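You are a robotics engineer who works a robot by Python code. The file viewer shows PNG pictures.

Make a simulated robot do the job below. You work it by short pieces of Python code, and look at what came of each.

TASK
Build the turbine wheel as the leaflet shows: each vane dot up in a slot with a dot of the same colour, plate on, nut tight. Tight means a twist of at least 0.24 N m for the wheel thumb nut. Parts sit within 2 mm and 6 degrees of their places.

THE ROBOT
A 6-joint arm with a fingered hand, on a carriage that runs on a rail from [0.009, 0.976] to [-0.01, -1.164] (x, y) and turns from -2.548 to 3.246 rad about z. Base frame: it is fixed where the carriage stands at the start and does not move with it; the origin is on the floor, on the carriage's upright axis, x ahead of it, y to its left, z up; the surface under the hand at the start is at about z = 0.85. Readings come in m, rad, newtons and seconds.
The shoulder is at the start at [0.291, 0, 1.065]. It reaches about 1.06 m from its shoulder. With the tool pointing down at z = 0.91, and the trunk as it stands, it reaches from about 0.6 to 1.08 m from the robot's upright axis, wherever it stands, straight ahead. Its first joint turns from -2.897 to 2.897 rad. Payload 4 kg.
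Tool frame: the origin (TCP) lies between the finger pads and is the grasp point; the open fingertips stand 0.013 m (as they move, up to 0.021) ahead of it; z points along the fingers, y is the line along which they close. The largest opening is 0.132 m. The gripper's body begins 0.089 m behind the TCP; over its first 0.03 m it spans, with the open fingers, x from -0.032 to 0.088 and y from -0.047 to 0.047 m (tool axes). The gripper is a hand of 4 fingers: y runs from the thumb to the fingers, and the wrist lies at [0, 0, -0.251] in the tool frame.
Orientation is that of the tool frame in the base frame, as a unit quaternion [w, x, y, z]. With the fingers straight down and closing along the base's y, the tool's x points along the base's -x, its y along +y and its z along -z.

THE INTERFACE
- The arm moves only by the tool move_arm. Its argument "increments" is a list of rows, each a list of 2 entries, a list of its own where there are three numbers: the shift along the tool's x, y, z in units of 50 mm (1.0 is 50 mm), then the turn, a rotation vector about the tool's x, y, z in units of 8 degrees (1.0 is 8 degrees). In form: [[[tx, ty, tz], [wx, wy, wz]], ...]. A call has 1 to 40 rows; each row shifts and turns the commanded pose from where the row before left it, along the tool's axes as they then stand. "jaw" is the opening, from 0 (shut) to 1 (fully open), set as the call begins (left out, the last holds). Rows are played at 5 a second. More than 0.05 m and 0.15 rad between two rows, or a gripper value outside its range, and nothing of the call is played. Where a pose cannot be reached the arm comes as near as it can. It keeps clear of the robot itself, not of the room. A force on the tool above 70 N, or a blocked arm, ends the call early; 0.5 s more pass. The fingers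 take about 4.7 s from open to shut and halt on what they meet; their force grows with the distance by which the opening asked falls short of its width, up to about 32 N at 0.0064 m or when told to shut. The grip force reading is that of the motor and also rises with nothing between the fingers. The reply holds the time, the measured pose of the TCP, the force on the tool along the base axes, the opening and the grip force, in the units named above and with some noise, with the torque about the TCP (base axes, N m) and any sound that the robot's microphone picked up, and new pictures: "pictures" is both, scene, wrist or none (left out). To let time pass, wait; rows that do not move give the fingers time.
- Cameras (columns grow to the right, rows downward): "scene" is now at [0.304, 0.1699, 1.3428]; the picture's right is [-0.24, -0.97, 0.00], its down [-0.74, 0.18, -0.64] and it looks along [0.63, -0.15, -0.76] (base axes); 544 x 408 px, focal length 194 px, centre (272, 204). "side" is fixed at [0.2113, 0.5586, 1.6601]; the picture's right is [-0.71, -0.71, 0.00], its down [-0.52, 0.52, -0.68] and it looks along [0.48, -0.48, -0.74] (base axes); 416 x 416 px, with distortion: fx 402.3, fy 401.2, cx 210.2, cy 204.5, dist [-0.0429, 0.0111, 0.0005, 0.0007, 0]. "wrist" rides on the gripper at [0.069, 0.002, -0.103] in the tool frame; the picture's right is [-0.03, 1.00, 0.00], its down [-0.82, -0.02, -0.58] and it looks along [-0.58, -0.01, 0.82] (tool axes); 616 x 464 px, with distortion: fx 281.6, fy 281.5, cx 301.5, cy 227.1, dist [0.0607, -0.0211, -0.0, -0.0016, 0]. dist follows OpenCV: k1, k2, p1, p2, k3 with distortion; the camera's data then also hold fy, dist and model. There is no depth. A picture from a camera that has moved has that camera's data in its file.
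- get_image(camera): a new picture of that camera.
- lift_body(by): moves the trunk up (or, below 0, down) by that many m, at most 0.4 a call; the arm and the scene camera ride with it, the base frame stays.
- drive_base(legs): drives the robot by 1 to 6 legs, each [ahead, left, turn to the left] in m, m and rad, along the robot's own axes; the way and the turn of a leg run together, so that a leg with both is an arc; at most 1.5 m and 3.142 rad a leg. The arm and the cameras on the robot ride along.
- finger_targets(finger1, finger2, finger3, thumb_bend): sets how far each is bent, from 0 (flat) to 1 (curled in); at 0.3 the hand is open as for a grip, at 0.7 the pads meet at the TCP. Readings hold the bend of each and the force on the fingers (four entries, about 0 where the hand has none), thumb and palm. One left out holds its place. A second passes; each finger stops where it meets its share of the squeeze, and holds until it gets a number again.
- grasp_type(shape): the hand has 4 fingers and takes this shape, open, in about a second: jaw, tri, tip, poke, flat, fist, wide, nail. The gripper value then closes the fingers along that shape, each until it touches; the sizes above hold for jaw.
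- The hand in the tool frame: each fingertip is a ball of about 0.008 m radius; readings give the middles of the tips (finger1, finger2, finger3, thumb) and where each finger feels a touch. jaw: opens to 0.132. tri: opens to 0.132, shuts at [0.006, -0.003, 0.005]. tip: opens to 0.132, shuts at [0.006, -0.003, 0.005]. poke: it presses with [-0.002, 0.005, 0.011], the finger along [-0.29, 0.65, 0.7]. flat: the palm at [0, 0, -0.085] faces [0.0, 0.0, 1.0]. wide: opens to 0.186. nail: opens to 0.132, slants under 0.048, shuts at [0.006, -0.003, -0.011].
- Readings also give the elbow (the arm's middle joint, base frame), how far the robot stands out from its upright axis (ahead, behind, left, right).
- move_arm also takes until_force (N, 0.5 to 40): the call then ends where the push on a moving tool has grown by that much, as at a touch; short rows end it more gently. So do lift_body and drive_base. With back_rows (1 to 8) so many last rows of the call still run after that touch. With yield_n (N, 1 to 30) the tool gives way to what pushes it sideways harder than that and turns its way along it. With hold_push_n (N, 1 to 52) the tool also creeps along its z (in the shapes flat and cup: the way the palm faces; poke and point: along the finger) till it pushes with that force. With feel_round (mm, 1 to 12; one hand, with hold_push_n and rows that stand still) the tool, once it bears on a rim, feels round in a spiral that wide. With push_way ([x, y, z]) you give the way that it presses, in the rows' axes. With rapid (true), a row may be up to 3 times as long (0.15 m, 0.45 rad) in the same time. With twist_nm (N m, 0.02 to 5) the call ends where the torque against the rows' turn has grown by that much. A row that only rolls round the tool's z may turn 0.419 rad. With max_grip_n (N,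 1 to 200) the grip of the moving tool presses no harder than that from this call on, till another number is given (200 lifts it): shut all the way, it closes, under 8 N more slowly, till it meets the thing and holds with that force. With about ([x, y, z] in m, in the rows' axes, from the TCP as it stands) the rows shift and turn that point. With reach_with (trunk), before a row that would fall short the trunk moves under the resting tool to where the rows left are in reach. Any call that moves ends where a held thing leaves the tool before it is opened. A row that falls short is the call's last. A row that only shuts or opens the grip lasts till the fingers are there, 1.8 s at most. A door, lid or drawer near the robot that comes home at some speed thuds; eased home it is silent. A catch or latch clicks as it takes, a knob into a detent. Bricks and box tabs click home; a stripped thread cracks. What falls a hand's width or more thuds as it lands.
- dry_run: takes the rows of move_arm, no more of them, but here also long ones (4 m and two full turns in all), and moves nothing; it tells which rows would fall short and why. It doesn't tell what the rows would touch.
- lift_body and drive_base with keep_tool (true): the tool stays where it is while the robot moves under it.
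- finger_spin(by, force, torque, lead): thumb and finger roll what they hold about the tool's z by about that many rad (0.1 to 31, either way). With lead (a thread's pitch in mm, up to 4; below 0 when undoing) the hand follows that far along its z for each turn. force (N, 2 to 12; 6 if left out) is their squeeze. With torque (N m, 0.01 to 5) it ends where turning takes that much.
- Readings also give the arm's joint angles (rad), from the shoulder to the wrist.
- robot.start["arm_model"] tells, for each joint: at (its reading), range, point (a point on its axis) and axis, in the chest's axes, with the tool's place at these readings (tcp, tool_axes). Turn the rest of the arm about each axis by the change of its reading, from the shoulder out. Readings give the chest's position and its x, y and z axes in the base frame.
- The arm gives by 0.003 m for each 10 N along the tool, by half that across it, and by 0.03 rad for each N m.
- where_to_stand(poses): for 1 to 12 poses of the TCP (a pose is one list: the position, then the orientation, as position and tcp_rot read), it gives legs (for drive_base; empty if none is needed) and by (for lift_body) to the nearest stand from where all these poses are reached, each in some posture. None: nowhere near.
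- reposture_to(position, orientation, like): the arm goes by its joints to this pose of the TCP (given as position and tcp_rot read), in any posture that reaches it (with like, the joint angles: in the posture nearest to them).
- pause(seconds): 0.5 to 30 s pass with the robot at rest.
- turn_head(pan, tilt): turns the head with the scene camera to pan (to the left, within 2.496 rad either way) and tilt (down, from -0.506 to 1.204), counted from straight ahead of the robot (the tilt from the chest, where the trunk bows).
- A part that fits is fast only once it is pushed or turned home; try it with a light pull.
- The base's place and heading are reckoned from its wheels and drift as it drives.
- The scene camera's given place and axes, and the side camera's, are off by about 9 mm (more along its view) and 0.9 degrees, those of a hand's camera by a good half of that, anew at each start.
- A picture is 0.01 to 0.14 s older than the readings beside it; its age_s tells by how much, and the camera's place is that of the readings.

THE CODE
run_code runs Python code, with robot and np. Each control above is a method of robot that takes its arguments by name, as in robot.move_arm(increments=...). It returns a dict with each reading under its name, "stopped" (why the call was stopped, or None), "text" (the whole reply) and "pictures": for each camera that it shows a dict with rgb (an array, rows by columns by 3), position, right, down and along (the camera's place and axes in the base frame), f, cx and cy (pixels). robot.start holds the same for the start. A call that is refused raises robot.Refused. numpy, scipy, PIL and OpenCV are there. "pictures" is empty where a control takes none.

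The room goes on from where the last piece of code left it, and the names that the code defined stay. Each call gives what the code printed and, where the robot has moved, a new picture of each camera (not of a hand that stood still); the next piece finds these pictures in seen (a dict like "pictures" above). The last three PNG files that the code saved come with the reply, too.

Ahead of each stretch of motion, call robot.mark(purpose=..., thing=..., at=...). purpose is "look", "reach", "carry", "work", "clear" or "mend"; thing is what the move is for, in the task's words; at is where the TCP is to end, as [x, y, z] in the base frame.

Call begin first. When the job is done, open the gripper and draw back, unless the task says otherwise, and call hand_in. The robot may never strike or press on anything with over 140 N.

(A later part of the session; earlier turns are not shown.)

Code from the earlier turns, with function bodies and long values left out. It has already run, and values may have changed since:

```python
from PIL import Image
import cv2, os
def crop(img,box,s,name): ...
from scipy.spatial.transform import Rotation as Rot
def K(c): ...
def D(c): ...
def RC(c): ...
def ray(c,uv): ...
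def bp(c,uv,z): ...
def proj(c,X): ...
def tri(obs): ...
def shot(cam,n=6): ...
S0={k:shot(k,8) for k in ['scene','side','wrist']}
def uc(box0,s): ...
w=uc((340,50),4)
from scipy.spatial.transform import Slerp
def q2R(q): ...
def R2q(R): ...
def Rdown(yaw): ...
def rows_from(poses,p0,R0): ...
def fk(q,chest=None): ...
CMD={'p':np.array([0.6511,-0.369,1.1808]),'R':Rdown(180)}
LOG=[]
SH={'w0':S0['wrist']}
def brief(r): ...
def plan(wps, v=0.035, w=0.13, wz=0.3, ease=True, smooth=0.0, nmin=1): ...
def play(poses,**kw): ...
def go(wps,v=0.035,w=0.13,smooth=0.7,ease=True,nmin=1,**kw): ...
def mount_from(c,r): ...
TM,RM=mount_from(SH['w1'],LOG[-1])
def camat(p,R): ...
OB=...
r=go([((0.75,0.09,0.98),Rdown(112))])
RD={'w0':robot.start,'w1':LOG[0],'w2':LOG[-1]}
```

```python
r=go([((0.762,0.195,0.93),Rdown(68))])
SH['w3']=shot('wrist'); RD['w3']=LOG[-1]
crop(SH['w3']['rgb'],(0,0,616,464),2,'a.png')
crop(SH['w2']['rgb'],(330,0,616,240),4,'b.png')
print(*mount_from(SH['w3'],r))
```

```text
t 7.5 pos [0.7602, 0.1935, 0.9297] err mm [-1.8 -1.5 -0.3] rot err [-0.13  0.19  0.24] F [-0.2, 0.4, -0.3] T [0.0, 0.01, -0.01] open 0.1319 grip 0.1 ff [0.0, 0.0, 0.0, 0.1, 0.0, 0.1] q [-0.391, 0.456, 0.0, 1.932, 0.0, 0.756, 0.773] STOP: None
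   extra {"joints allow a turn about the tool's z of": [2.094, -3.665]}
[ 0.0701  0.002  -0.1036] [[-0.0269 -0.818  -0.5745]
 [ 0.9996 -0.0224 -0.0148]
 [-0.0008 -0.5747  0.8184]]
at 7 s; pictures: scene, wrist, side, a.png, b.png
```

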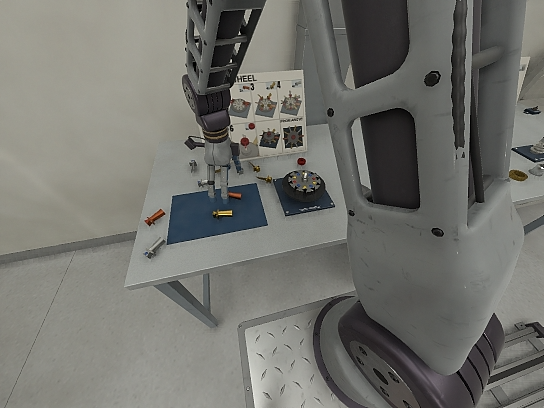

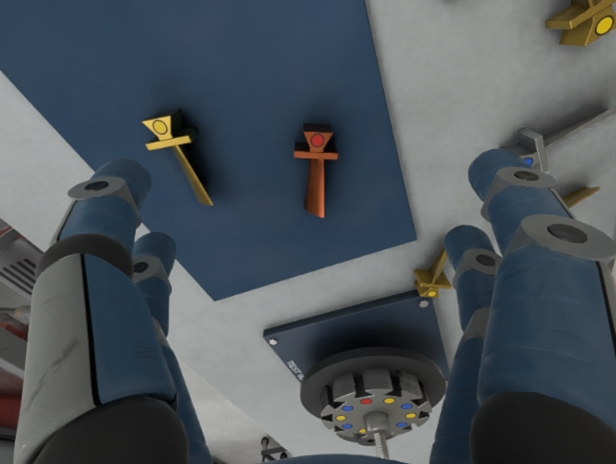

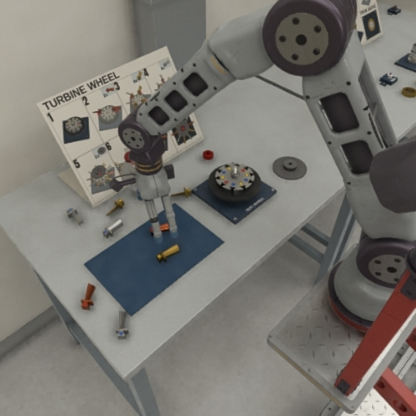

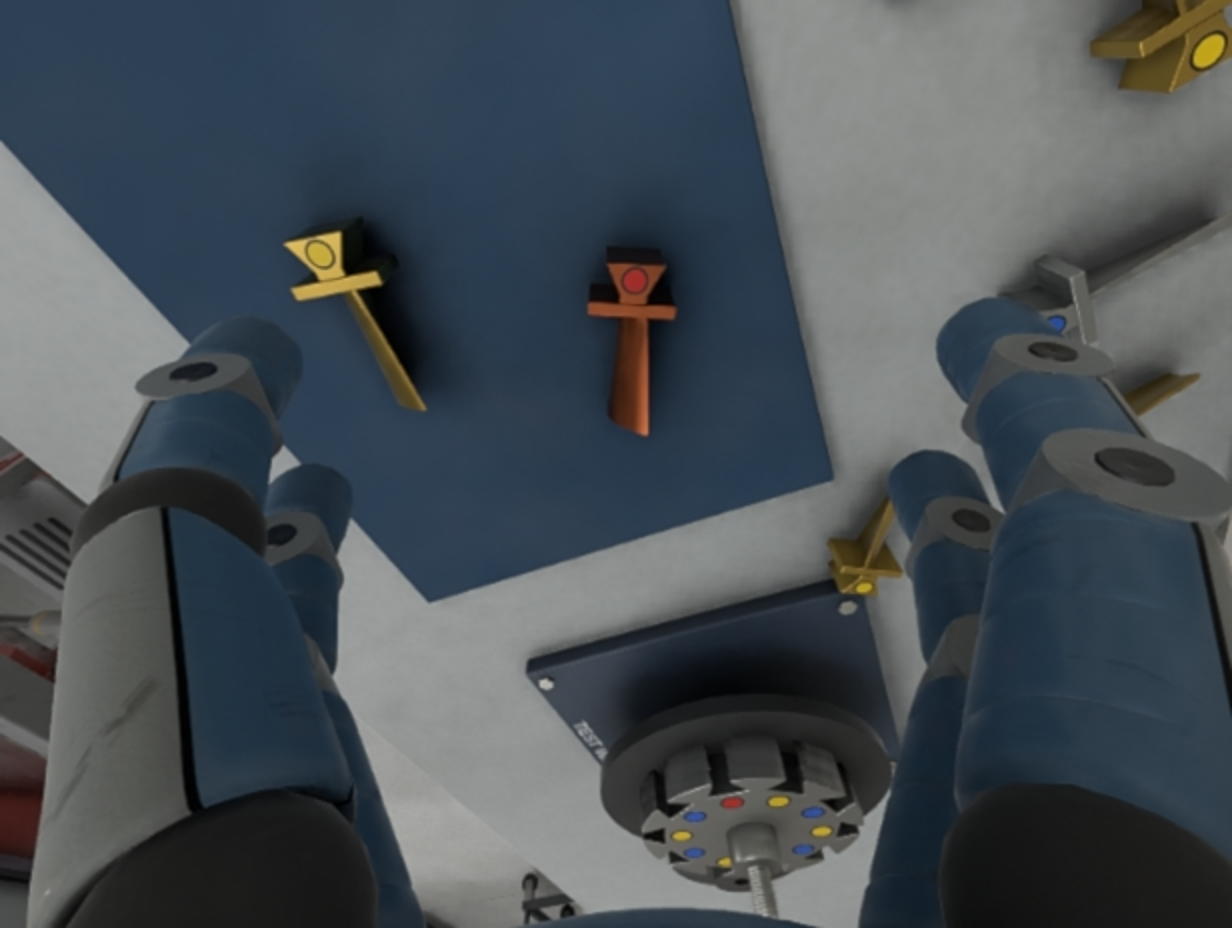

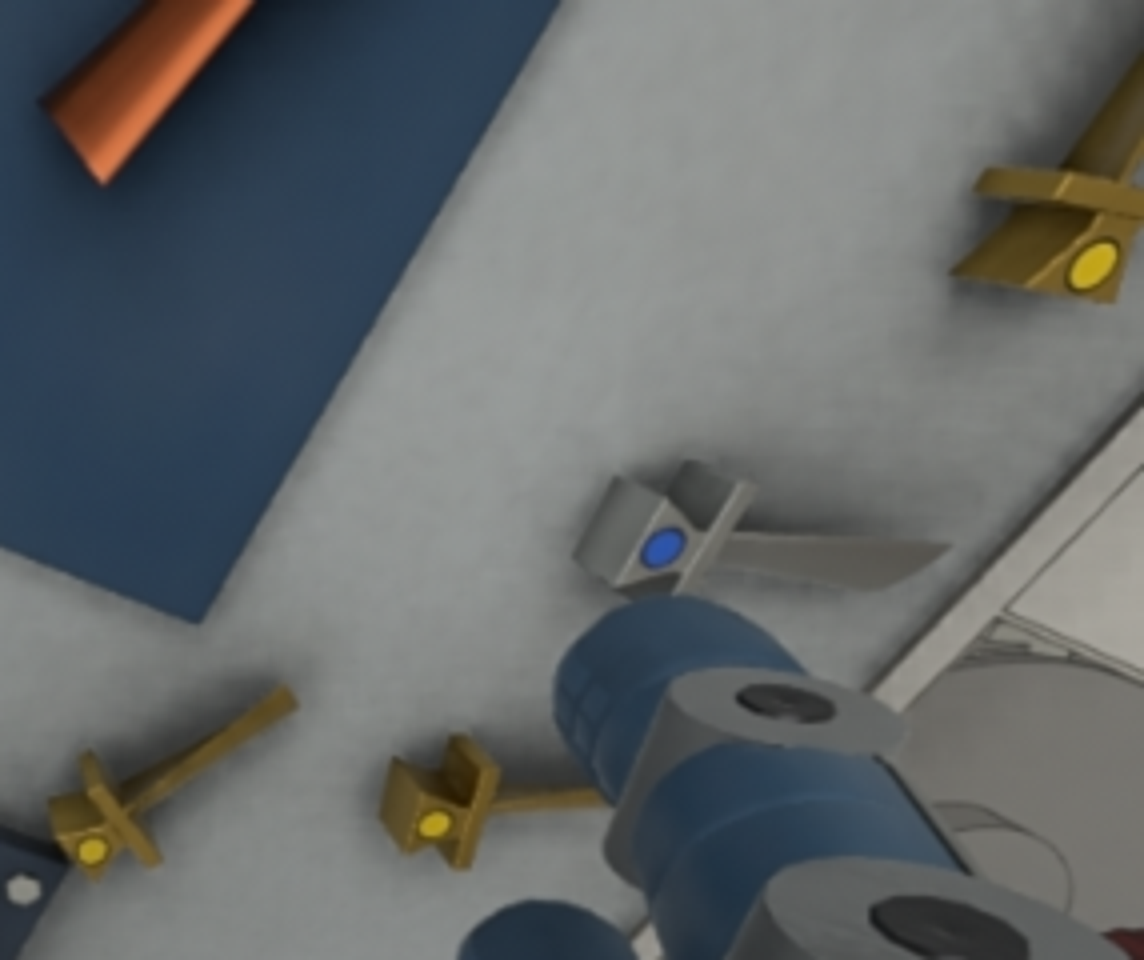

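```python
from scipy import ndimage as ndi
from scipy.optimize import least_squares
def score(img,col):
    R,G,B=[img[...,i].astype(float) for i in range(3)]
    return {'r':R-(G+B)/2,'y':(R+G)/2-B,'b':B-(R+G)/2,'w':(R+G+B)/3,'k':-(R+G+B)/3}[col]
def blob(c,uv,col,rad=12):
    s=score(c['rgb'],col); u,v=int(round(uv[0])),int(round(uv[1]))
    x0,y0=max(u-rad,0),max(v-rad,0); sub=s[y0:v+rad+1,x0:u+rad+1]
    Z=4; up=cv2.resize(sub,None,fx=Z,fy=Z,interpolation=cv2.INTER_CUBIC)
    cy,cx=int((v-y0+.5)*Z),int((u-x0+.5)*Z)
    pk=np.median(up[max(cy-3,0):cy+4,max(cx-3,0):cx+4]); bg=np.percentile(up,30)
    lab,n=ndi.label(up>(pk+bg)/2); m=lab==lab[cy,cx]
    if lab[cy,cx]==0: return None
    yy,xx=np.nonzero(m); return np.array([x0+(xx.mean()+.5)/Z-.5,y0+(yy.mean()+.5)/Z-.5])
# slots: index k at azimuth phi0+36k ; k=0 is the left (+y) red, counter-clockwise from above
COL='rbybyrbyby'
man={'w1':{0:(401,109),1:(390,83),2:(363,72),3:(333,81),4:(314,106),5:(313,135),6:(326,156),7:(349,164),8:(374,158),9:(394,137)},
'w2':{0:(236,270),1:(211,269),2:(192,279),3:(188,294),4:(199,309),6:(241,318),7:(258,311),8:(264,296),9:(257,281)},
'w3':{0:(366,401),1:(347,408),2:(341,417),3:(347,426),7:(401,424),8:(410,415),9:(406,406)},
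'w0':{0:w(920,402),1:w(932,342),2:w(900,306),3:w(833,308),4:w(761,348)}}
man['w3']={0:(366,401),1:(347,408),2:(341,417),3:(347,426),6:(401,424),7:(410,415),8:(406,406),9:(389,400)}
OBS=[]
for s,d in man.items():
    for k,uv in d.items():
        b=blob(SH[s],uv,COL[k],12 if s=='w1' else 9); OBS.append((s,('dot',k),b,0.15))
extra={'scrNR':{'w0':w(586,130),'w1':(232,34)},'scrNL':{'w0':w(1059,116),'w2':(168,167),'w3':(273,342)},'scrFL':{'w1':(435,162),'w2':(336,222),'w3':(424,304)},'scrFR':{'w0':w(444,546),'w1':(290,199)}}
for n,d in extra.items():
    for s,uv in d.items():
        b=blob(SH[s],uv,'w',5 if s!='w1' or n!='scrNR' else 8); OBS.append((s,('pt',n),b,0.3)); print(n,s,np.round(b-uv,1))
for s,uv in {'w0':w(218,242),'w1':(122,116)}.items(): OBS.append((s,('pt','phole'),blob(SH[s],uv,'k',10),0.6))
for s,uv in {'w1':(457.5,166),'w2':(353,212.2),'w3':(431.8,293.6)}.items(): OBS.append((s,('pt','Y4'),np.array(uv),0.5))
for s,uv in {'w0':w(975,540),'w1':(505.5,146.3),'w2':(379.8,155.6),'w3':(416.2,239.6)}.items(): OBS.append((s,('pt','matFR'),np.array(uv),0.6))
for s,uv in {'w2':(139.6,57.8),'w3':(214,301)}.items(): OBS.append((s,('pt','matNR'),np.array(uv),0.6))
def corr(c,he,dp=None):
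    M=RC(c); c2=dict(c); p=c['position']+M@he[:3]; M=M@Rot.from_rotvec(he[3:6]).as_matrix()
    if dp is not None: p=p+dp[:3]; M=Rot.from_rotvec(dp[3:]).as_matrix()@M
    c2.update(position=p,right=M[:,0],down=M[:,1],along=M[:,2]); return c2
def BA(OBS,sp=0.0001,sr=0.0003,verbose=True):
    names=sorted({o[1][1] for o in OBS if o[1][0]=='pt'}); shots=sorted({o[0] for o in OBS})
    X0=[tri([(SH[o[0]],o[2]) for o in OBS if o[1]==('pt',n)])[0] for n in names]
    x0=np.r_[np.zeros(6),0.73,-0.046,0.905,0.033,np.pi/2,np.ravel(X0),np.zeros(6*len(shots))]
    def res(x,raw=False):
        he=x[:6];h=x[6:11];X=x[11:11+3*len(names)].reshape(-1,3);dp=x[11+3*len(names):].reshape(-1,6)
        cs={s:corr(SH[s],he,dp[i]) for i,s in enumerate(shots)}; out=[]
        for s,(t,k),uv,sg in OBS:
            if t=='dot': a=h[4]+k*np.pi/5; Pt=h[:3]+h[3]*np.array([np.cos(a),np.sin(a),0])
            else: Pt=X[names.index(k)]
            out.append((proj(cs[s],Pt)-uv)/(1 if raw else sg))
        if raw: return out
        return np.r_[np.ravel(out),he[:3]/0.004,he[3:]/0.008,dp[:,:3].ravel()/sp,dp[:,3:].ravel()/sr]
    so=least_squares(res,x0,x_scale=1e-3); x=so.x; sd_=np.sqrt(np.diag(np.linalg.inv(so.jac.T@so.jac)))
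    print('cost',2*so.cost,'n',2*len(OBS)); print('he mm',x[:3]*1e3,'deg',np.degrees(x[3:6]),'sd',sd_[:3]*1e3,np.degrees(sd_[3:6])); print('hub',x[6:10],np.degrees(x[10]),'sd',sd_[6:11]*1e3)
    for i,n in enumerate(names): print(n,x[11+3*i:14+3*i])
    if verbose:
        for o,e in zip(OBS,res(x,True)): print(o[0],o[1][1],np.round(e,2),end='; ')
    print(); print(x[11+3*len(names):].reshape(-1,6)*1e3)
    return x
xb=BA(OBS); HE=xb[:6]; HUB=xb[6:11]
```

```text
scrNR w0 [ 0.1 -0.1]
scrNR w1 [-0.3 -0.6]
scrNL w0 [0.1 0. ]
scrNL w2 [ 0.  -0.3]
scrNL w3 [-0.5 -0.2]
scrFL w1 [ 0.5 -0.1]
scrFL w2 [-0.6  0.1]
scrFL w3 [-0.5 -0.4]
scrFR w0 [ 0.1 -0.2]
scrFR w1 [0.2 0. ]
cost 41.48643049307324 n 106
he mm [-7.0773 -0.0254  0.0274] deg [0.0288 0.6051 0.0197] sd [0.4467 2.3115 3.2763] [0.0586 0.0411 0.0583]
hub [ 0.7279 -0.0511  0.9121  0.0332] 89.68202101570157 sd [0.3667 0.3447 4.0165 0.061  1.3674]
Y4 [0.8129 0.0437 0.8664]
matFR [0.8138 0.0948 0.8514]
matNR [0.6235 0.0959 0.8518]
phole [ 0.6805 -0.2438  0.8669]
scrFL [0.8049 0.0251 0.8607]
scrFR [ 0.8038 -0.1279  0.8606]
scrNL [0.6518 0.0261 0.8608]
scrNR [ 0.6509 -0.1272  0.8617]
w1 0 [-0.03  0.09]; w1 1 [0.04 0.  ]; w1 2 [ 0.01 -0.02]; w1 3 [-0.02 -0.12]; w1 4 [ 0.01 -0.1 ]; w1 5 [ 0.07 -0.01]; w1 6 [0.02 0.  ]; w1 7 [-0.02  0.07]; w1 8 [-0.    0.06]; w1 9 [-0.02  0.09]; w2 0 [-0.09 -0.05]; w2 1 [-0.    0.03]; w2 2 [-0.02  0.04]; w2 3 [0.   0.04]; w2 4 [0.05 0.03]; w2 6 [-0.01  0.05]; w2 7 [ 0.02 -0.02]; w2 8 [-0.05 -0.02]; w2 9 [-0.08 -0.01]; w3 0 [ 0.07 -0.03]; w3 1 [ 0.1  -0.01]; w3 2 [0.04 0.09]; w3 3 [0.16 0.05]; w3 6 [-0.01 -0.02]; w3 7 [-0.09 -0.02]; w3 8 [-0.13 -0.04]; w3 9 [ 0.04 -0.18]; w0 0 [0.1  0.01]; w0 1 [ 0.1  -0.04]; w0 2 [-0.04  0.  ]; w0 3 [-0.03 -0.03]; w0 4 [-0.08  0.01]; w0 scrNR [-0.06  0.22]; w1 scrNR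 [-0.   -0.13]; w0 scrNL [ 0.02 -0.22]; w2 scrNL [ 0.03 -0.17]; w3 scrNL [0.31 0.15]; w1 scrFL [-0.02  0.23]; w2 scrFL [ 0.02 -0.1 ]; w3 scrFL [-0.17  0.05]; w0 scrFR [0.01 0.3 ]; w1 scrFR [-0.05 -0.2 ]; w0 phole [-0.03  0.21]; w1 phole [-0.01 -0.14]; w1 Y4 [0.16 0.48]; w2 Y4 [-0.29  0.08]; w3 Y4 [-0.2 -0.2]; w0 matFR [0.41 0.73]; w1 matFR [0.13 1.04]; w2 matFR [-1.1  0. ]; w3 matFR [-0.25 -0.58]; w2 matNR [-0.14 -0.15]; w3 matNR [0.36 0.02]; 
[[ 0.0043  0.0186  0.0322  0.1811 -0.0919  0.0819]
 [ 0.0456  0.0274  0.0499  0.1128 -0.1661 -0.1852]
 [-0.1364 -0.043   0.0238 -0.1305  0.2548 -0.1778]
 [ 0.0866 -0.0029 -0.1059  0.2428 -0.0585  0.2888]]
at 7 s; pictures: none, as the robot has not moved
```

```python
def C(s): return corr(SH[s] if isinstance(s,str) else s,HE)
def rect(c,o,ex,ey,xr,yr,pxmm=16,grid=5,name=None):
    xs=np.arange(xr[0]*pxmm,xr[1]*pxmm+1)/pxmm; ys=np.arange(yr[1]*pxmm,yr[0]*pxmm-1,-1)/pxmm
    Xg,Yg=np.meshgrid(xs,ys); Pw=np.array(o)+1e-3*(Xg[...,None]*np.array(ex)+Yg[...,None]*np.array(ey))
    uv=fproj(c,Pw.reshape(-1,3)).reshape(*Xg.shape,2).astype(np.float32)
    im=cv2.remap(c['rgb'].astype(np.float32),uv[...,0],uv[...,1],cv2.INTER_CUBIC); im=np.clip(255*(np.clip(im,0,255)/255)**0.75,0,255).astype(np.uint8)
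    if grid:
        ov=im.copy()
        for x in range(int(np.ceil(xr[0]/grid))*grid,int(xr[1])+1,grid):
            u=int((x-xr[0])*pxmm); cv2.line(ov,(u,0),(u,im.shape[0]),(0,255,0),1); cv2.putText(im,str(x),(u+2,12),0,0.4,(0,255,0),1); cv2.putText(ov,str(x),(u+2,12),0,0.4,(0,255,0),1)
        for y in range(int(np.ceil(yr[0]/grid))*grid,int(yr[1])+1,grid):
            v=int((yr[1]-y)*pxmm); cv2.line(ov,(0,v),(im.shape[1],v),(0,255,0),1); cv2.putText(im,str(y),(2,v-2),0,0.4,(0,255,0),1); cv2.putText(ov,str(y),(2,v-2),0,0.4,(0,255,0),1)
        im=(0.7*im+0.3*ov).astype(np.uint8)
    if name: Image.fromarray(im).save(name)
    return im
def fproj(c,X):
    Xc=(np.asarray(X,float)-c['position'])@RC(c); x=Xc[...,0]/Xc[...,2]; y=Xc[...,1]/Xc[...,2]; k1,k2,p1,p2,k3=D(c); r2=x*x+y*y
    g=1+k1*r2+k2*r2**2+k3*r2**3; xd=x*g+2*p1*x*y+p2*(r2+2*x*x); yd=y*g+p1*(r2+2*y*y)+2*p2*x*y
    return np.stack([c['f']*xd+c['cx'],c.get('fy',c['f'])*yd+c['cy']],-1)
a=HUB[4]+2*np.pi/5; ex=np.array([np.cos(a),np.sin(a),0]); ey=np.cross([0,0,1],ex)
rect(C('w1'),HUB[:3],ex,ey,(-12,72),(-32,32),14,5,'a.png')
c=C('w3'); d=bp(c,blob(c,(317,140),'r',12),0.8675); print(d)
a=np.radians(68+180); ex=np.array([np.cos(a),np.sin(a),0]); ey=np.cross([0,0,1],ex)
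i1=rect(c,d,ex,ey,(-14,60),(-16,16),16,5)
d2=bp(c,blob(c,(160,127),'y',7),0.8675); t2=bp(c,(211,205),0.865); print(d2,t2); ex=(t2-d2)*[1,1,0]; ex/=np.linalg.norm(ex); ey=np.cross([0,0,1],ex)
i2=rect(c,d2,ex,ey,(-14,60),(-16,22),16,5)
Image.fromarray(np.vstack([i1,i2])).save('b.png')
crop(255*(SH['w3']['rgb']/255)**0.6,(125,90,355,235),6,'c.png')
```

```text
[0.7703 0.2069 0.8675]
[0.6909 0.2481 0.8675] [0.687  0.1927 0.865 ]
at 7 s; pictures: a.png, b.png, c.png
```

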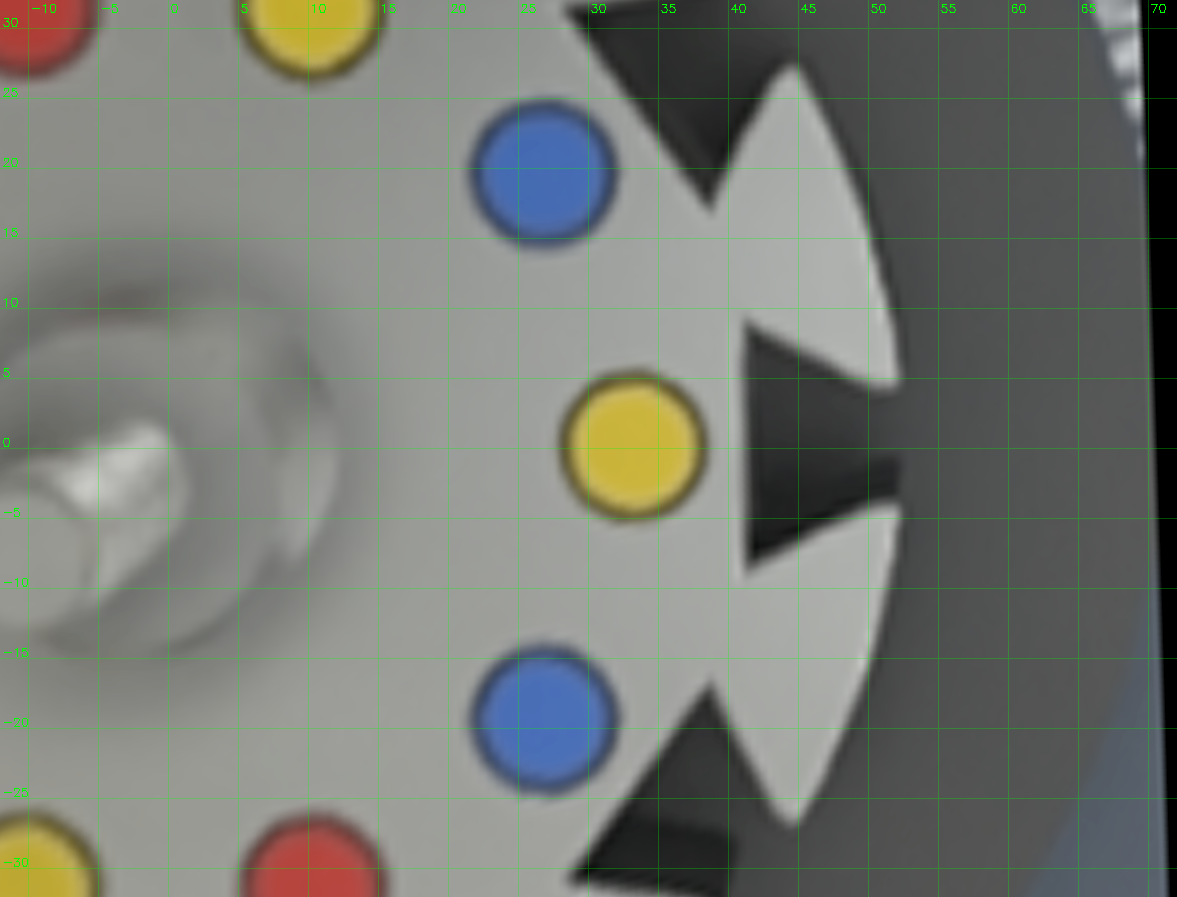

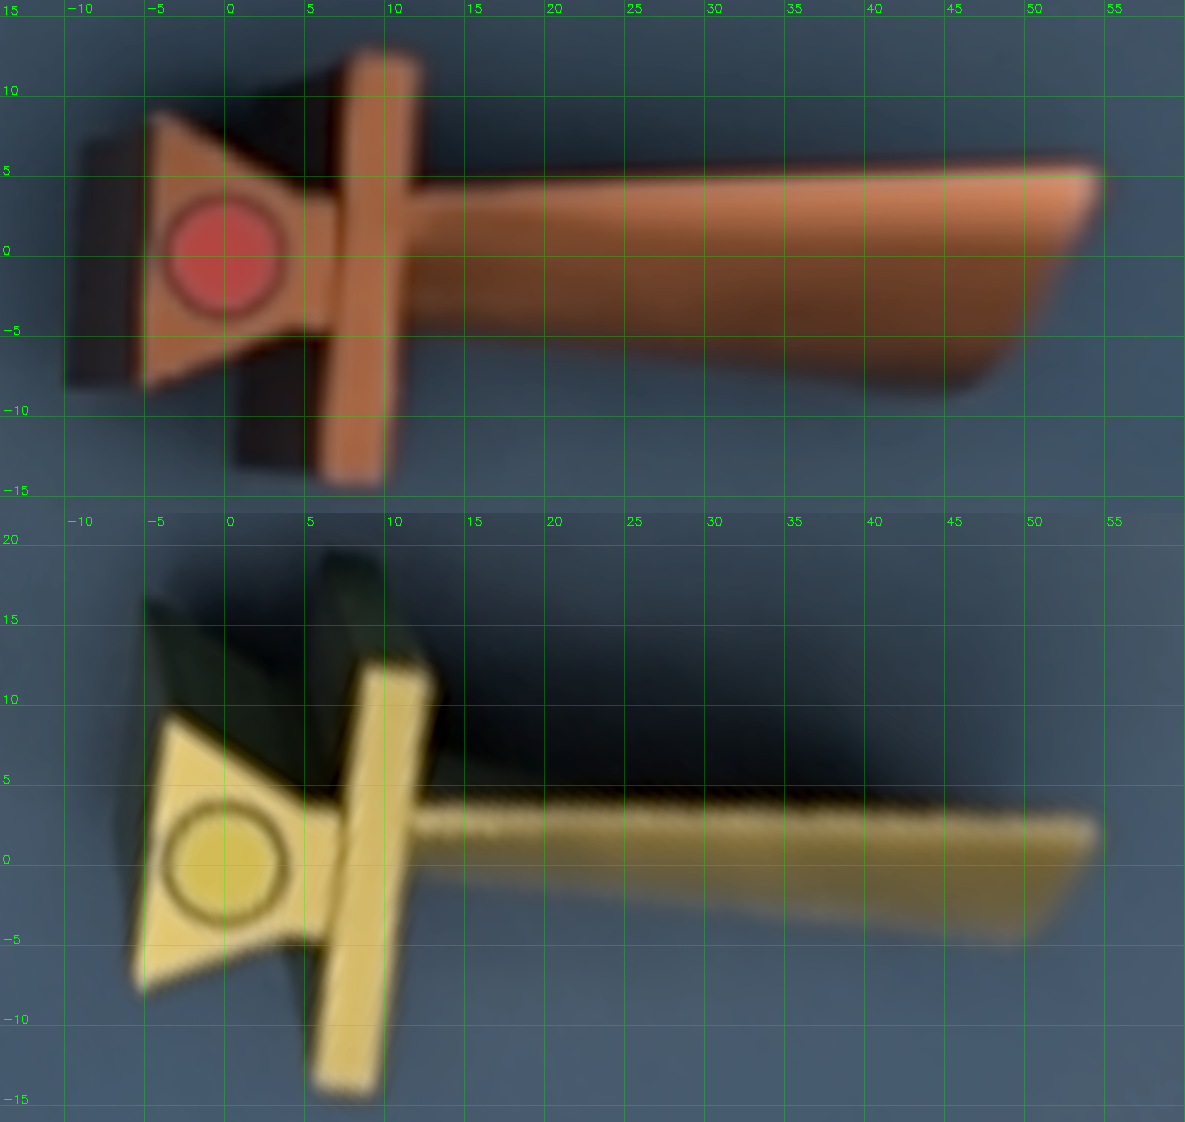

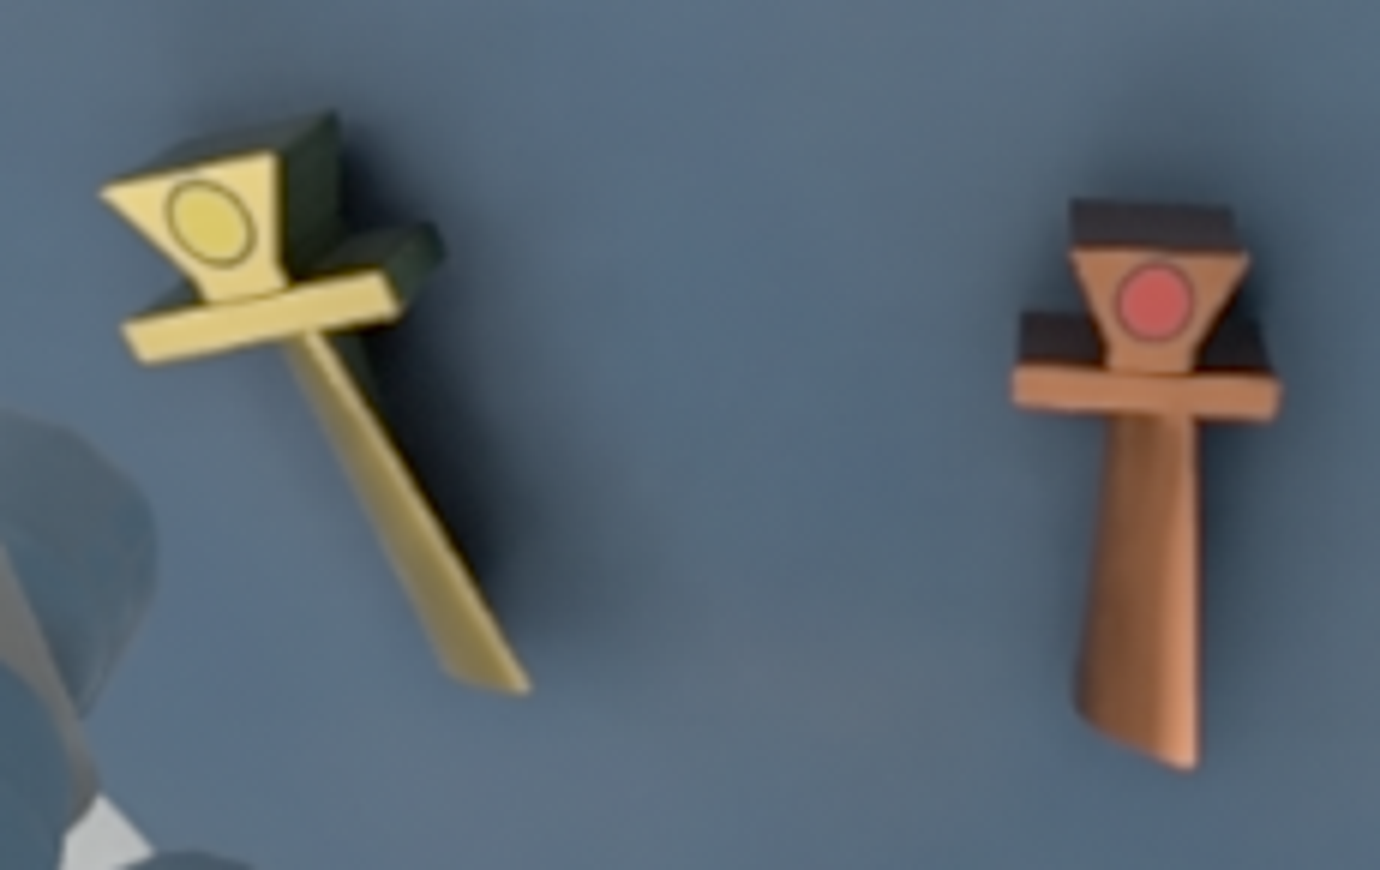

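```python
r=robot.grasp_type(shape='tip'); print(r['text'])
SH['w3b']=shot('wrist'); crop(SH['w3b']['rgb'],(0,0,616,464),2,'a.png')
s1=shot('side'); crop(s1['rgb'],(100,150,220,270),8,'b.png')
s2=shot('scene'); crop(s2['rgb'],(175,120,275,230),8,'c.png')
```

```text
clock: 8.4
position: [0.7601, 0.1933, 0.9298]
tcp_rot: [-0.001, 0.828, 0.561, -0.001]
contact_force: [-0.1, 0.1, 0.1]
ft_torque: [0.01, 0.01, 0.0]
opening: 0.1319
grip_force: 0.0
shape: tip
bend: [0.3, 0.3, 0.3, 0.3]
finger forces: [0.1, 0.0, 0.1, 0.1, 0.1, 0.1]
fingertips: [[0.0177, 0.0739, 0.0053], [-0.018, 0.074, 0.0053], [-0.0176, -0.0747, 0.0048], [0.0184, -0.0738, 0.0044]]
joint angles: [-0.391, 0.456, 0.0, 1.932, 0.0, 0.756, 0.771]
elbow: [0.4959, 0.0882, 1.425]
trunk travel left (down, up): [-0.381, 0.248]
robot x, y, heading: [-0.0012, -0.0001, -0.0]
stands out: [0.848, 0.3, 1.207, 1.395]
chest position: [0.2915, 0.0008, 1.0662]
chest axes: [[1.0, 0.0, 0.0], [0.0, 1.0, 0.0], [0.0, 0.0, 1.0]]
head pan, tilt: [-0.237, 0.869]
at 8 s; pictures: scene, wrist, side, a.png, b.png, c.png
```

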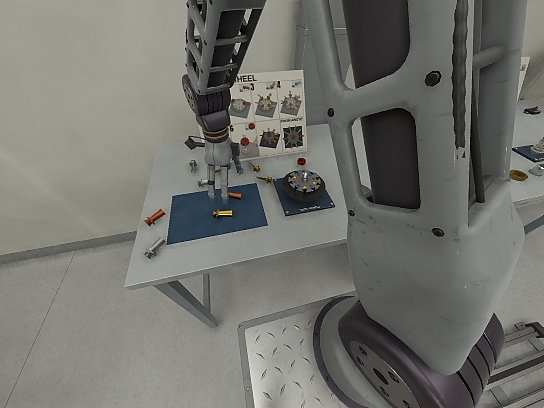

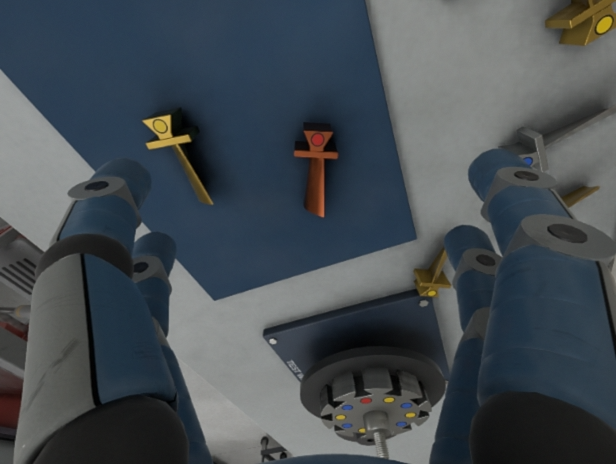

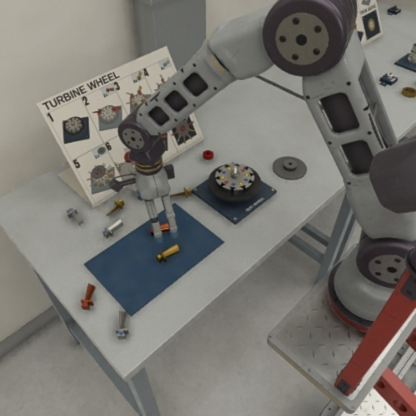

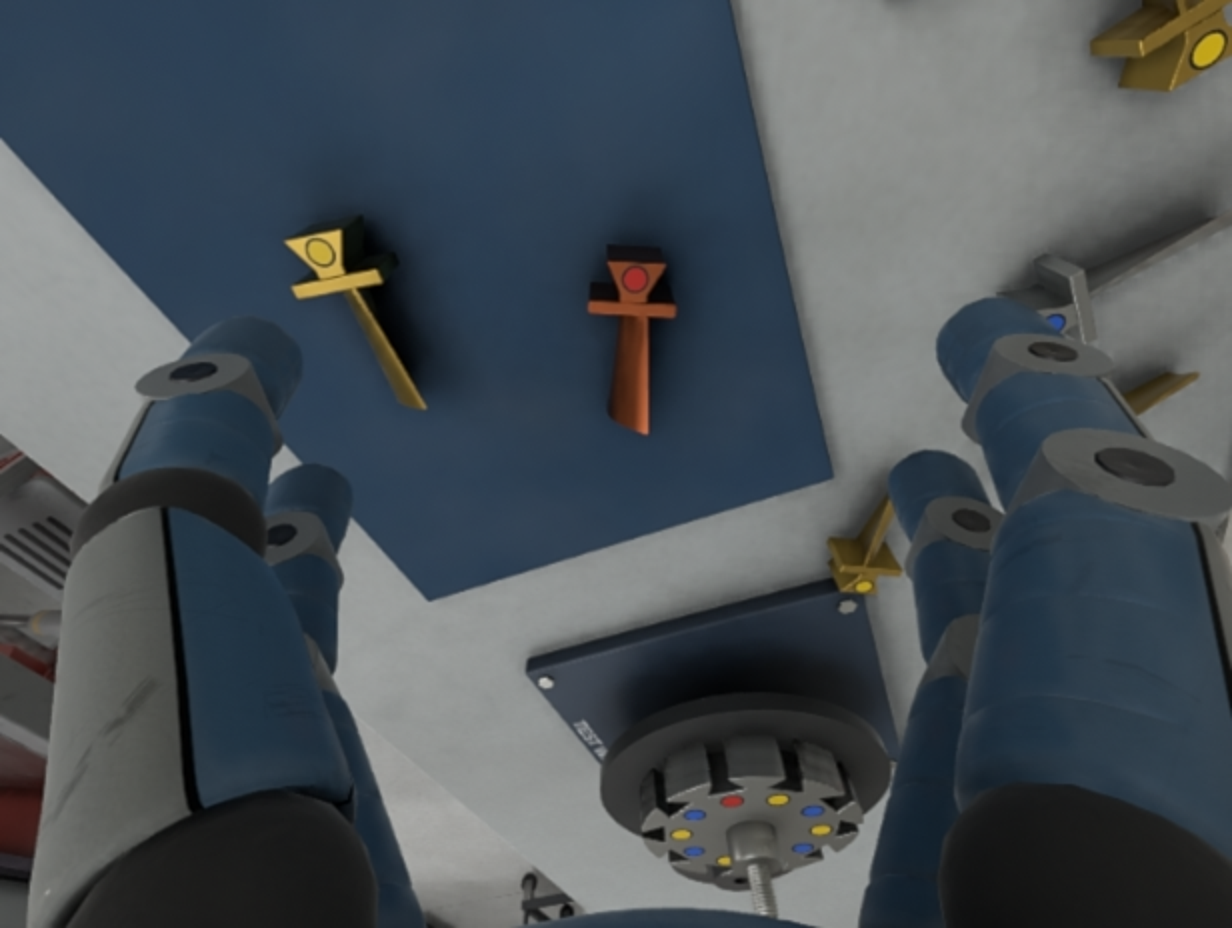

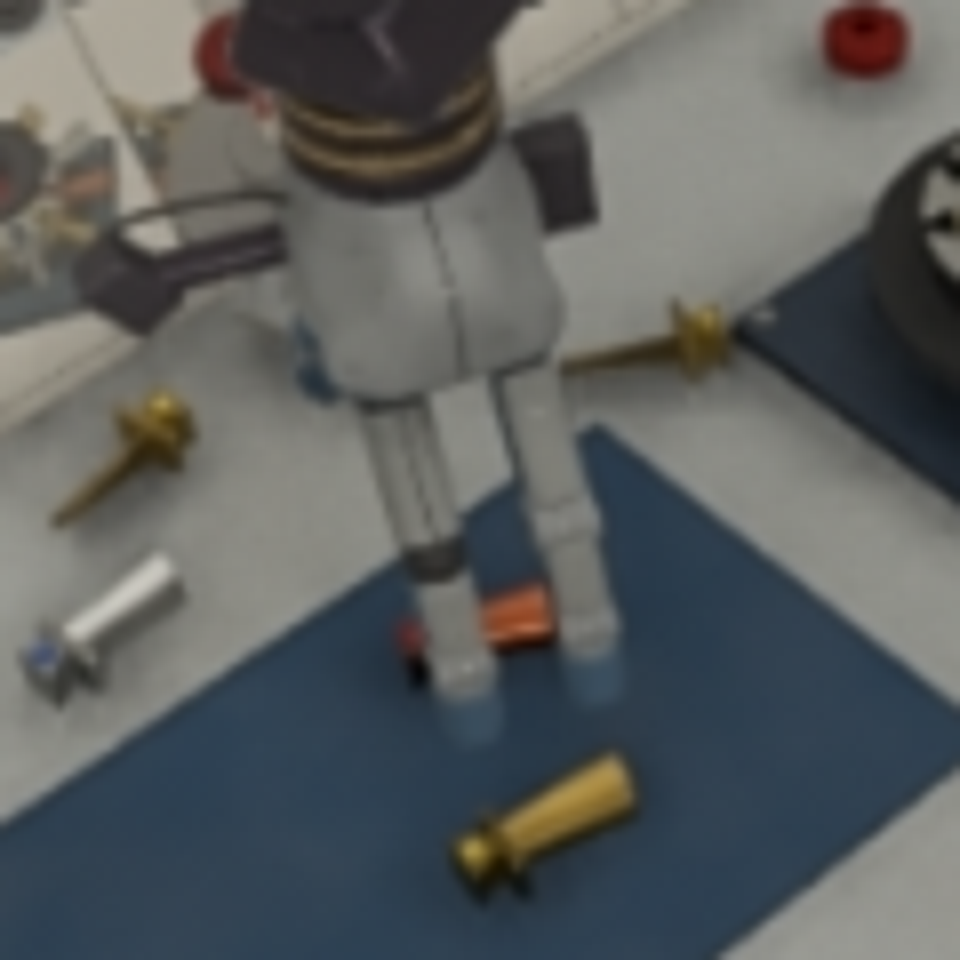

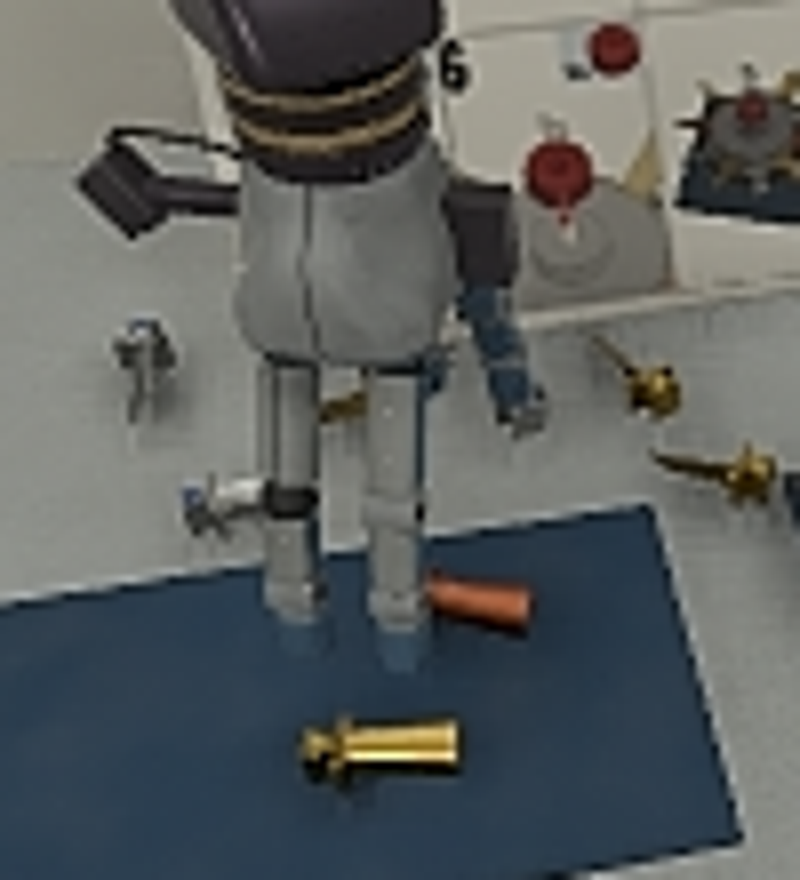

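```python
r=go([((0.7625,0.190,0.902),Rdown(64))],v=0.002,jaw=0.30); print(r['text'])
SH['w4']=shot('wrist'); RD['w4']=LOG[-1]; crop(SH['w4']['rgb'],(0,0,616,464),2,'a.png')
s1=shot('side'); crop(s1['rgb'],(100,150,220,270),8,'b.png')
s2=shot('scene'); crop(s2['rgb'],(175,120,275,230),8,'c.png')
```

```text
t 11.9 pos [0.7624, 0.1897, 0.9018] err mm [-0.1 -0.3 -0.2] rot err [-0.08  0.35  0.01] F [-0.5, 0.6, 0.0] T [0.04, 0.0, 0.04] open 0.0392 grip 0.1 ff [0.1, 0.0, 0.0, 0.0, 0.1, 0.0] q [-0.38, 0.503, 0.0, 1.95, 0.0, 0.693, 0.833] STOP: None
   extra {"joints allow a turn about the tool's z of": [2.094, -3.84]}
clock: 11.9
position: [0.7624, 0.1897, 0.9018]
tcp_rot: [-0.001, 0.848, 0.53, -0.003]
contact_force: [-0.5, 0.6, 0.0]
ft_torque: [0.04, 0.0, 0.04]
opening: 0.0392
grip_force: 0.1
shape: tip
bend: [0.58, 0.58, 0.58, 0.58]
finger forces: [0.1, 0.0, 0.0, 0.0, 0.1, 0.0]
fingertips: [[0.0174, 0.0278, 0.0047], [-0.018, 0.028, 0.0049], [-0.0179, -0.0282, 0.0053], [0.0174, -0.0278, 0.005]]
joint angles: [-0.38, 0.503, 0.0, 1.95, 0.0, 0.693, 0.833]
elbow: [0.5134, 0.0895, 1.4171]
joints allow a turn about the tool's z of: [2.094, -3.84]
trunk travel left (down, up): [-0.381, 0.248]
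robot x, y, heading: [-0.0012, -0.0001, -0.0]
stands out: [0.833, 0.3, 1.207, 1.395]
chest position: [0.2915, 0.0008, 1.0662]
chest axes: [[1.0, 0.0, 0.0], [0.0, 1.0, 0.0], [0.0, 0.0, 1.0]]
head pan, tilt: [-0.237, 0.869]
at 12 s; pictures: scene, wrist, side, a.png, b.png, c.png
```

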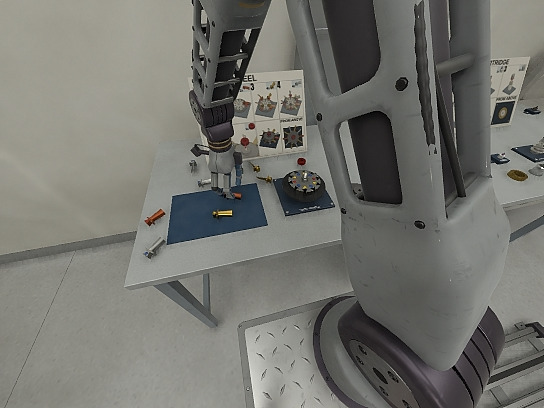

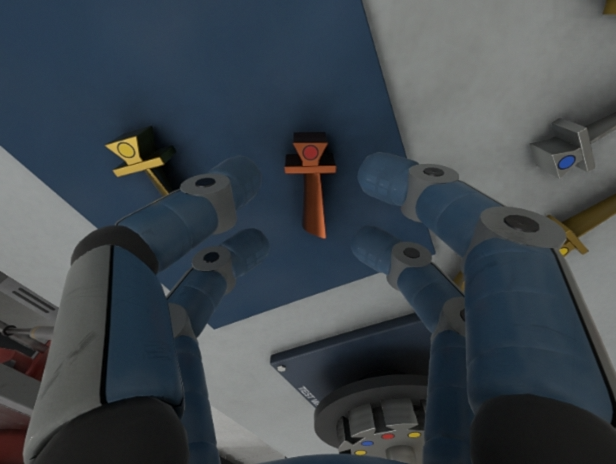

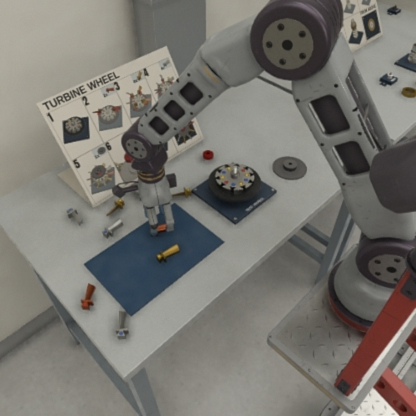

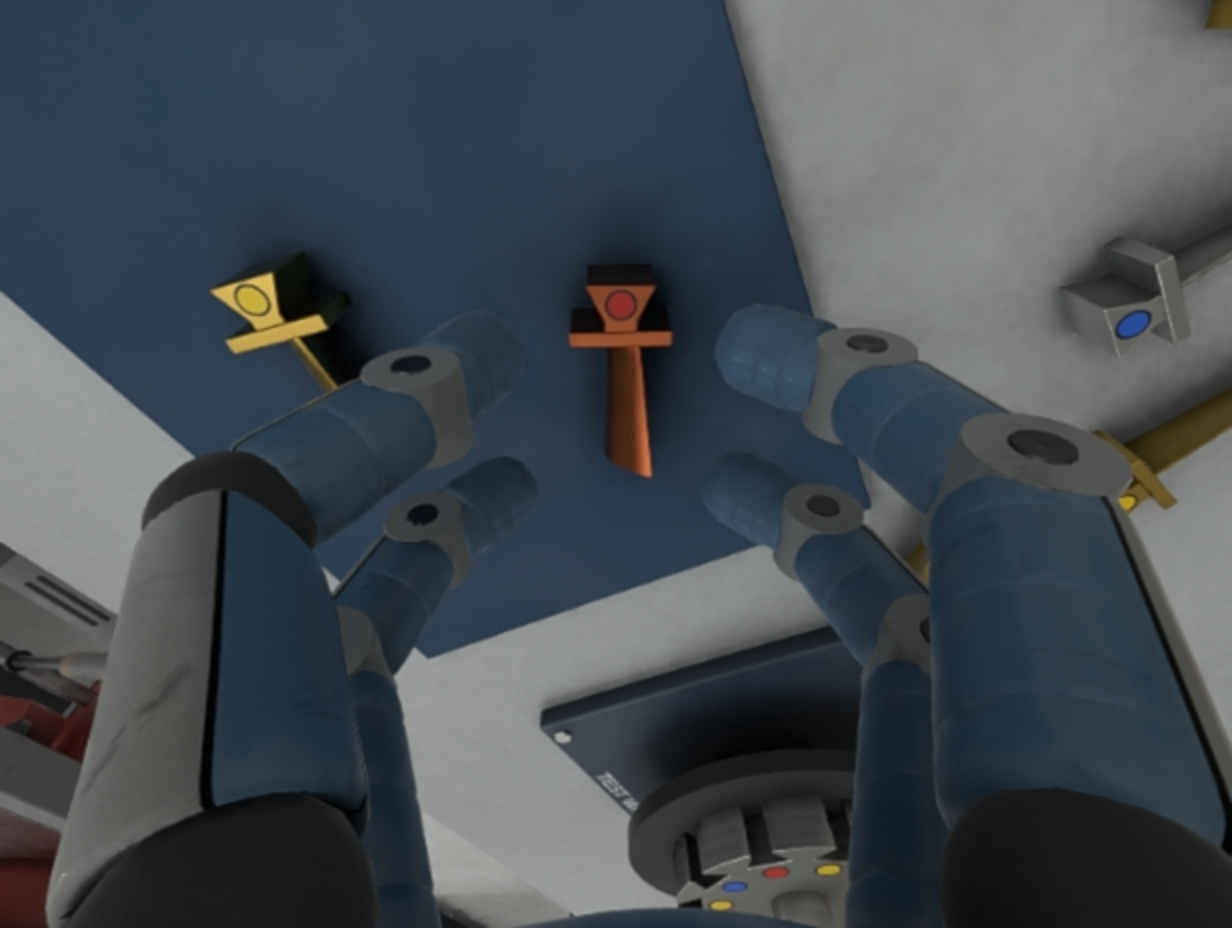

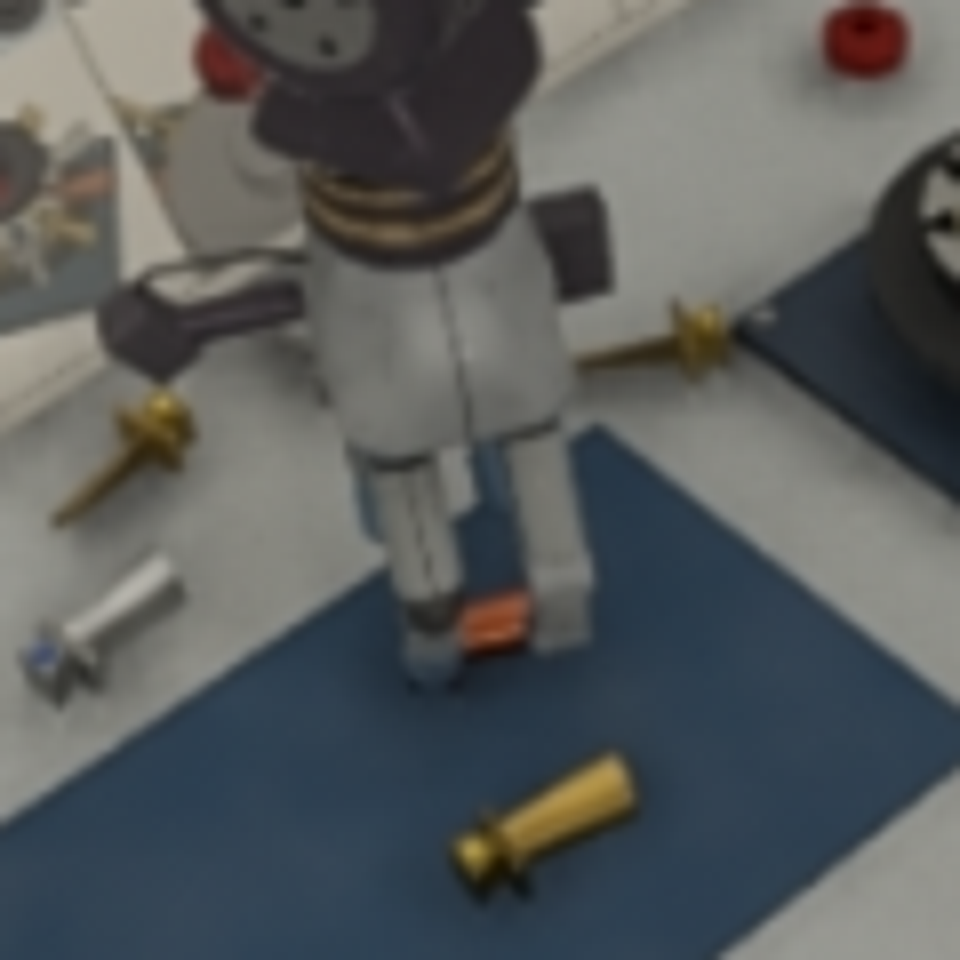

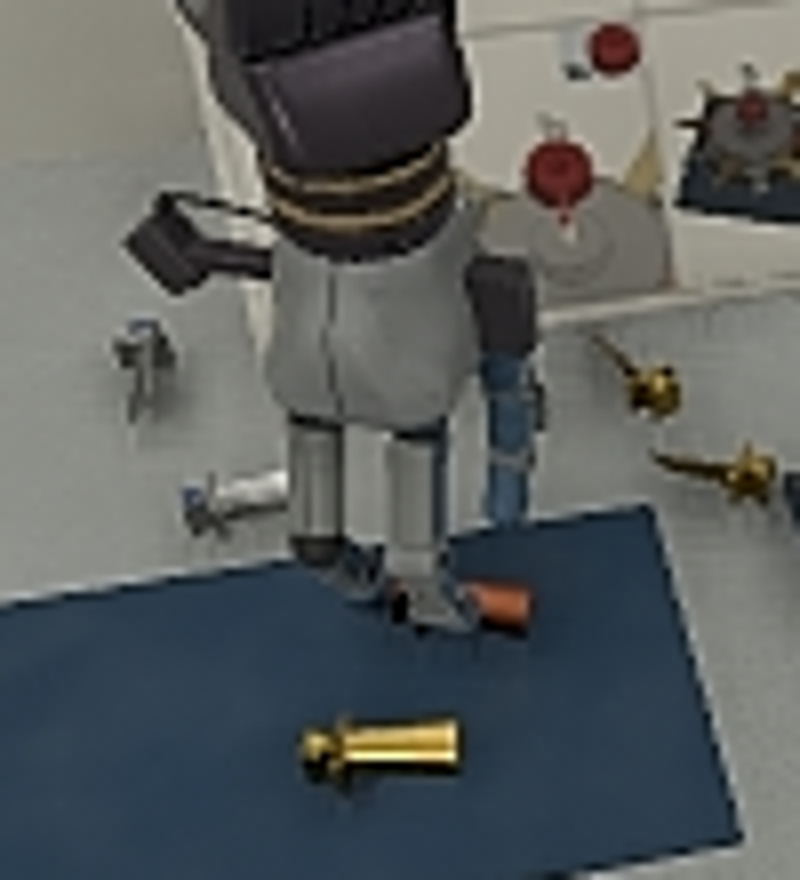

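```python
ms=[mount_from(SH[k],RD[k]) for k in RD]
TM=np.mean([m[0] for m in ms],0); RM=Rot.from_matrix(np.array([m[1] for m in ms])).mean().as_matrix(); print(TM,np.std([m[0] for m in ms],0)); print(RM)
def toolpose(c):  # from the raw (uncorrected) camera data
    R=RC(c)@RM.T; return c['position']-R@TM,R
def toolcam(c,he=None):
    t=camat(np.zeros(3),np.eye(3)); t['rgb']=c['rgb']; return corr(t,HE if he is None else he)
def overlay(c,box,s,lines,name,gamma=0.6,cols=None):
    x0,y0,x1,y1=[int(b) for b in box]; x0=max(x0,0);y0=max(y0,0)
    im=cv2.resize((255*(np.clip(c['rgb'][y0:y1,x0:x1],0,255)/255)**gamma).astype(np.float32),None,fx=s,fy=s,interpolation=cv2.INTER_CUBIC); im=np.ascontiguousarray(np.clip(im,0,255).astype(np.uint8))
    for i,L in enumerate(lines):
        uv=(fproj(c,L)-[x0,y0]+.5)*s-.5
        cv2.polylines(im,[np.round(uv*16).astype(np.int32)],False,(0,255,0) if cols is None else cols[i],1,cv2.LINE_AA,4)
    if name: Image.fromarray(im).save(name)
    return im
def ballsil(c,X,r=0.008):
    X=np.array(X);d=X-c['position'];L=np.linalg.norm(d);d/=L;a=np.cross(d,[0,1,0.1]);a/=np.linalg.norm(a);b=np.cross(d,a);t=np.linspace(0,2*np.pi,40)
    return X-d*r*r/L+r*np.sqrt(1-r*r/L/L)*(np.cos(t)[:,None]*a+np.sin(t)[:,None]*b)
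t=toolcam(SH['w4']); overlay(t,(180,135,450,295),5,[ballsil(t,X) for X in RD['w4']['fingertips']],'a.png')
t=toolcam(SH['w1']); i1=overlay(t,(60,135,200,295),5,[ballsil(t,X) for X in RD['w1']['fingertips']],None); i2=overlay(t,(425,135,565,295),5,[ballsil(t,X) for X in RD['w1']['fingertips']],None); Image.fromarray(np.hstack([i1,i2])).save('b.png')
print('R1',tri([(C('w3'),blob(SH['w3'],(317,140),'r',7)),(C('w4'),blob(SH['w4'],(310,152),'r',8))]))
print('Y1',tri([(C('w3'),(159.6,127.0)),(C('w4'),(125.9,149.5))]))
```

```text
[ 0.0701  0.0024 -0.103 ] [0.0004 0.0003 0.0004]
[[-0.0254 -0.8171 -0.576 ]
 [ 0.9997 -0.021  -0.0142]
 [-0.0005 -0.5762  0.8173]]
R1 (array([0.7691, 0.2012, 0.8504]), [array([0.2, 0.2]), array([-0.2, -0.2])])
Y1 (array([0.6883, 0.2479, 0.8626]), [array([-0.3, -0.7]), array([0.4, 0.8])])
at 12 s; pictures: a.png, b.png
```

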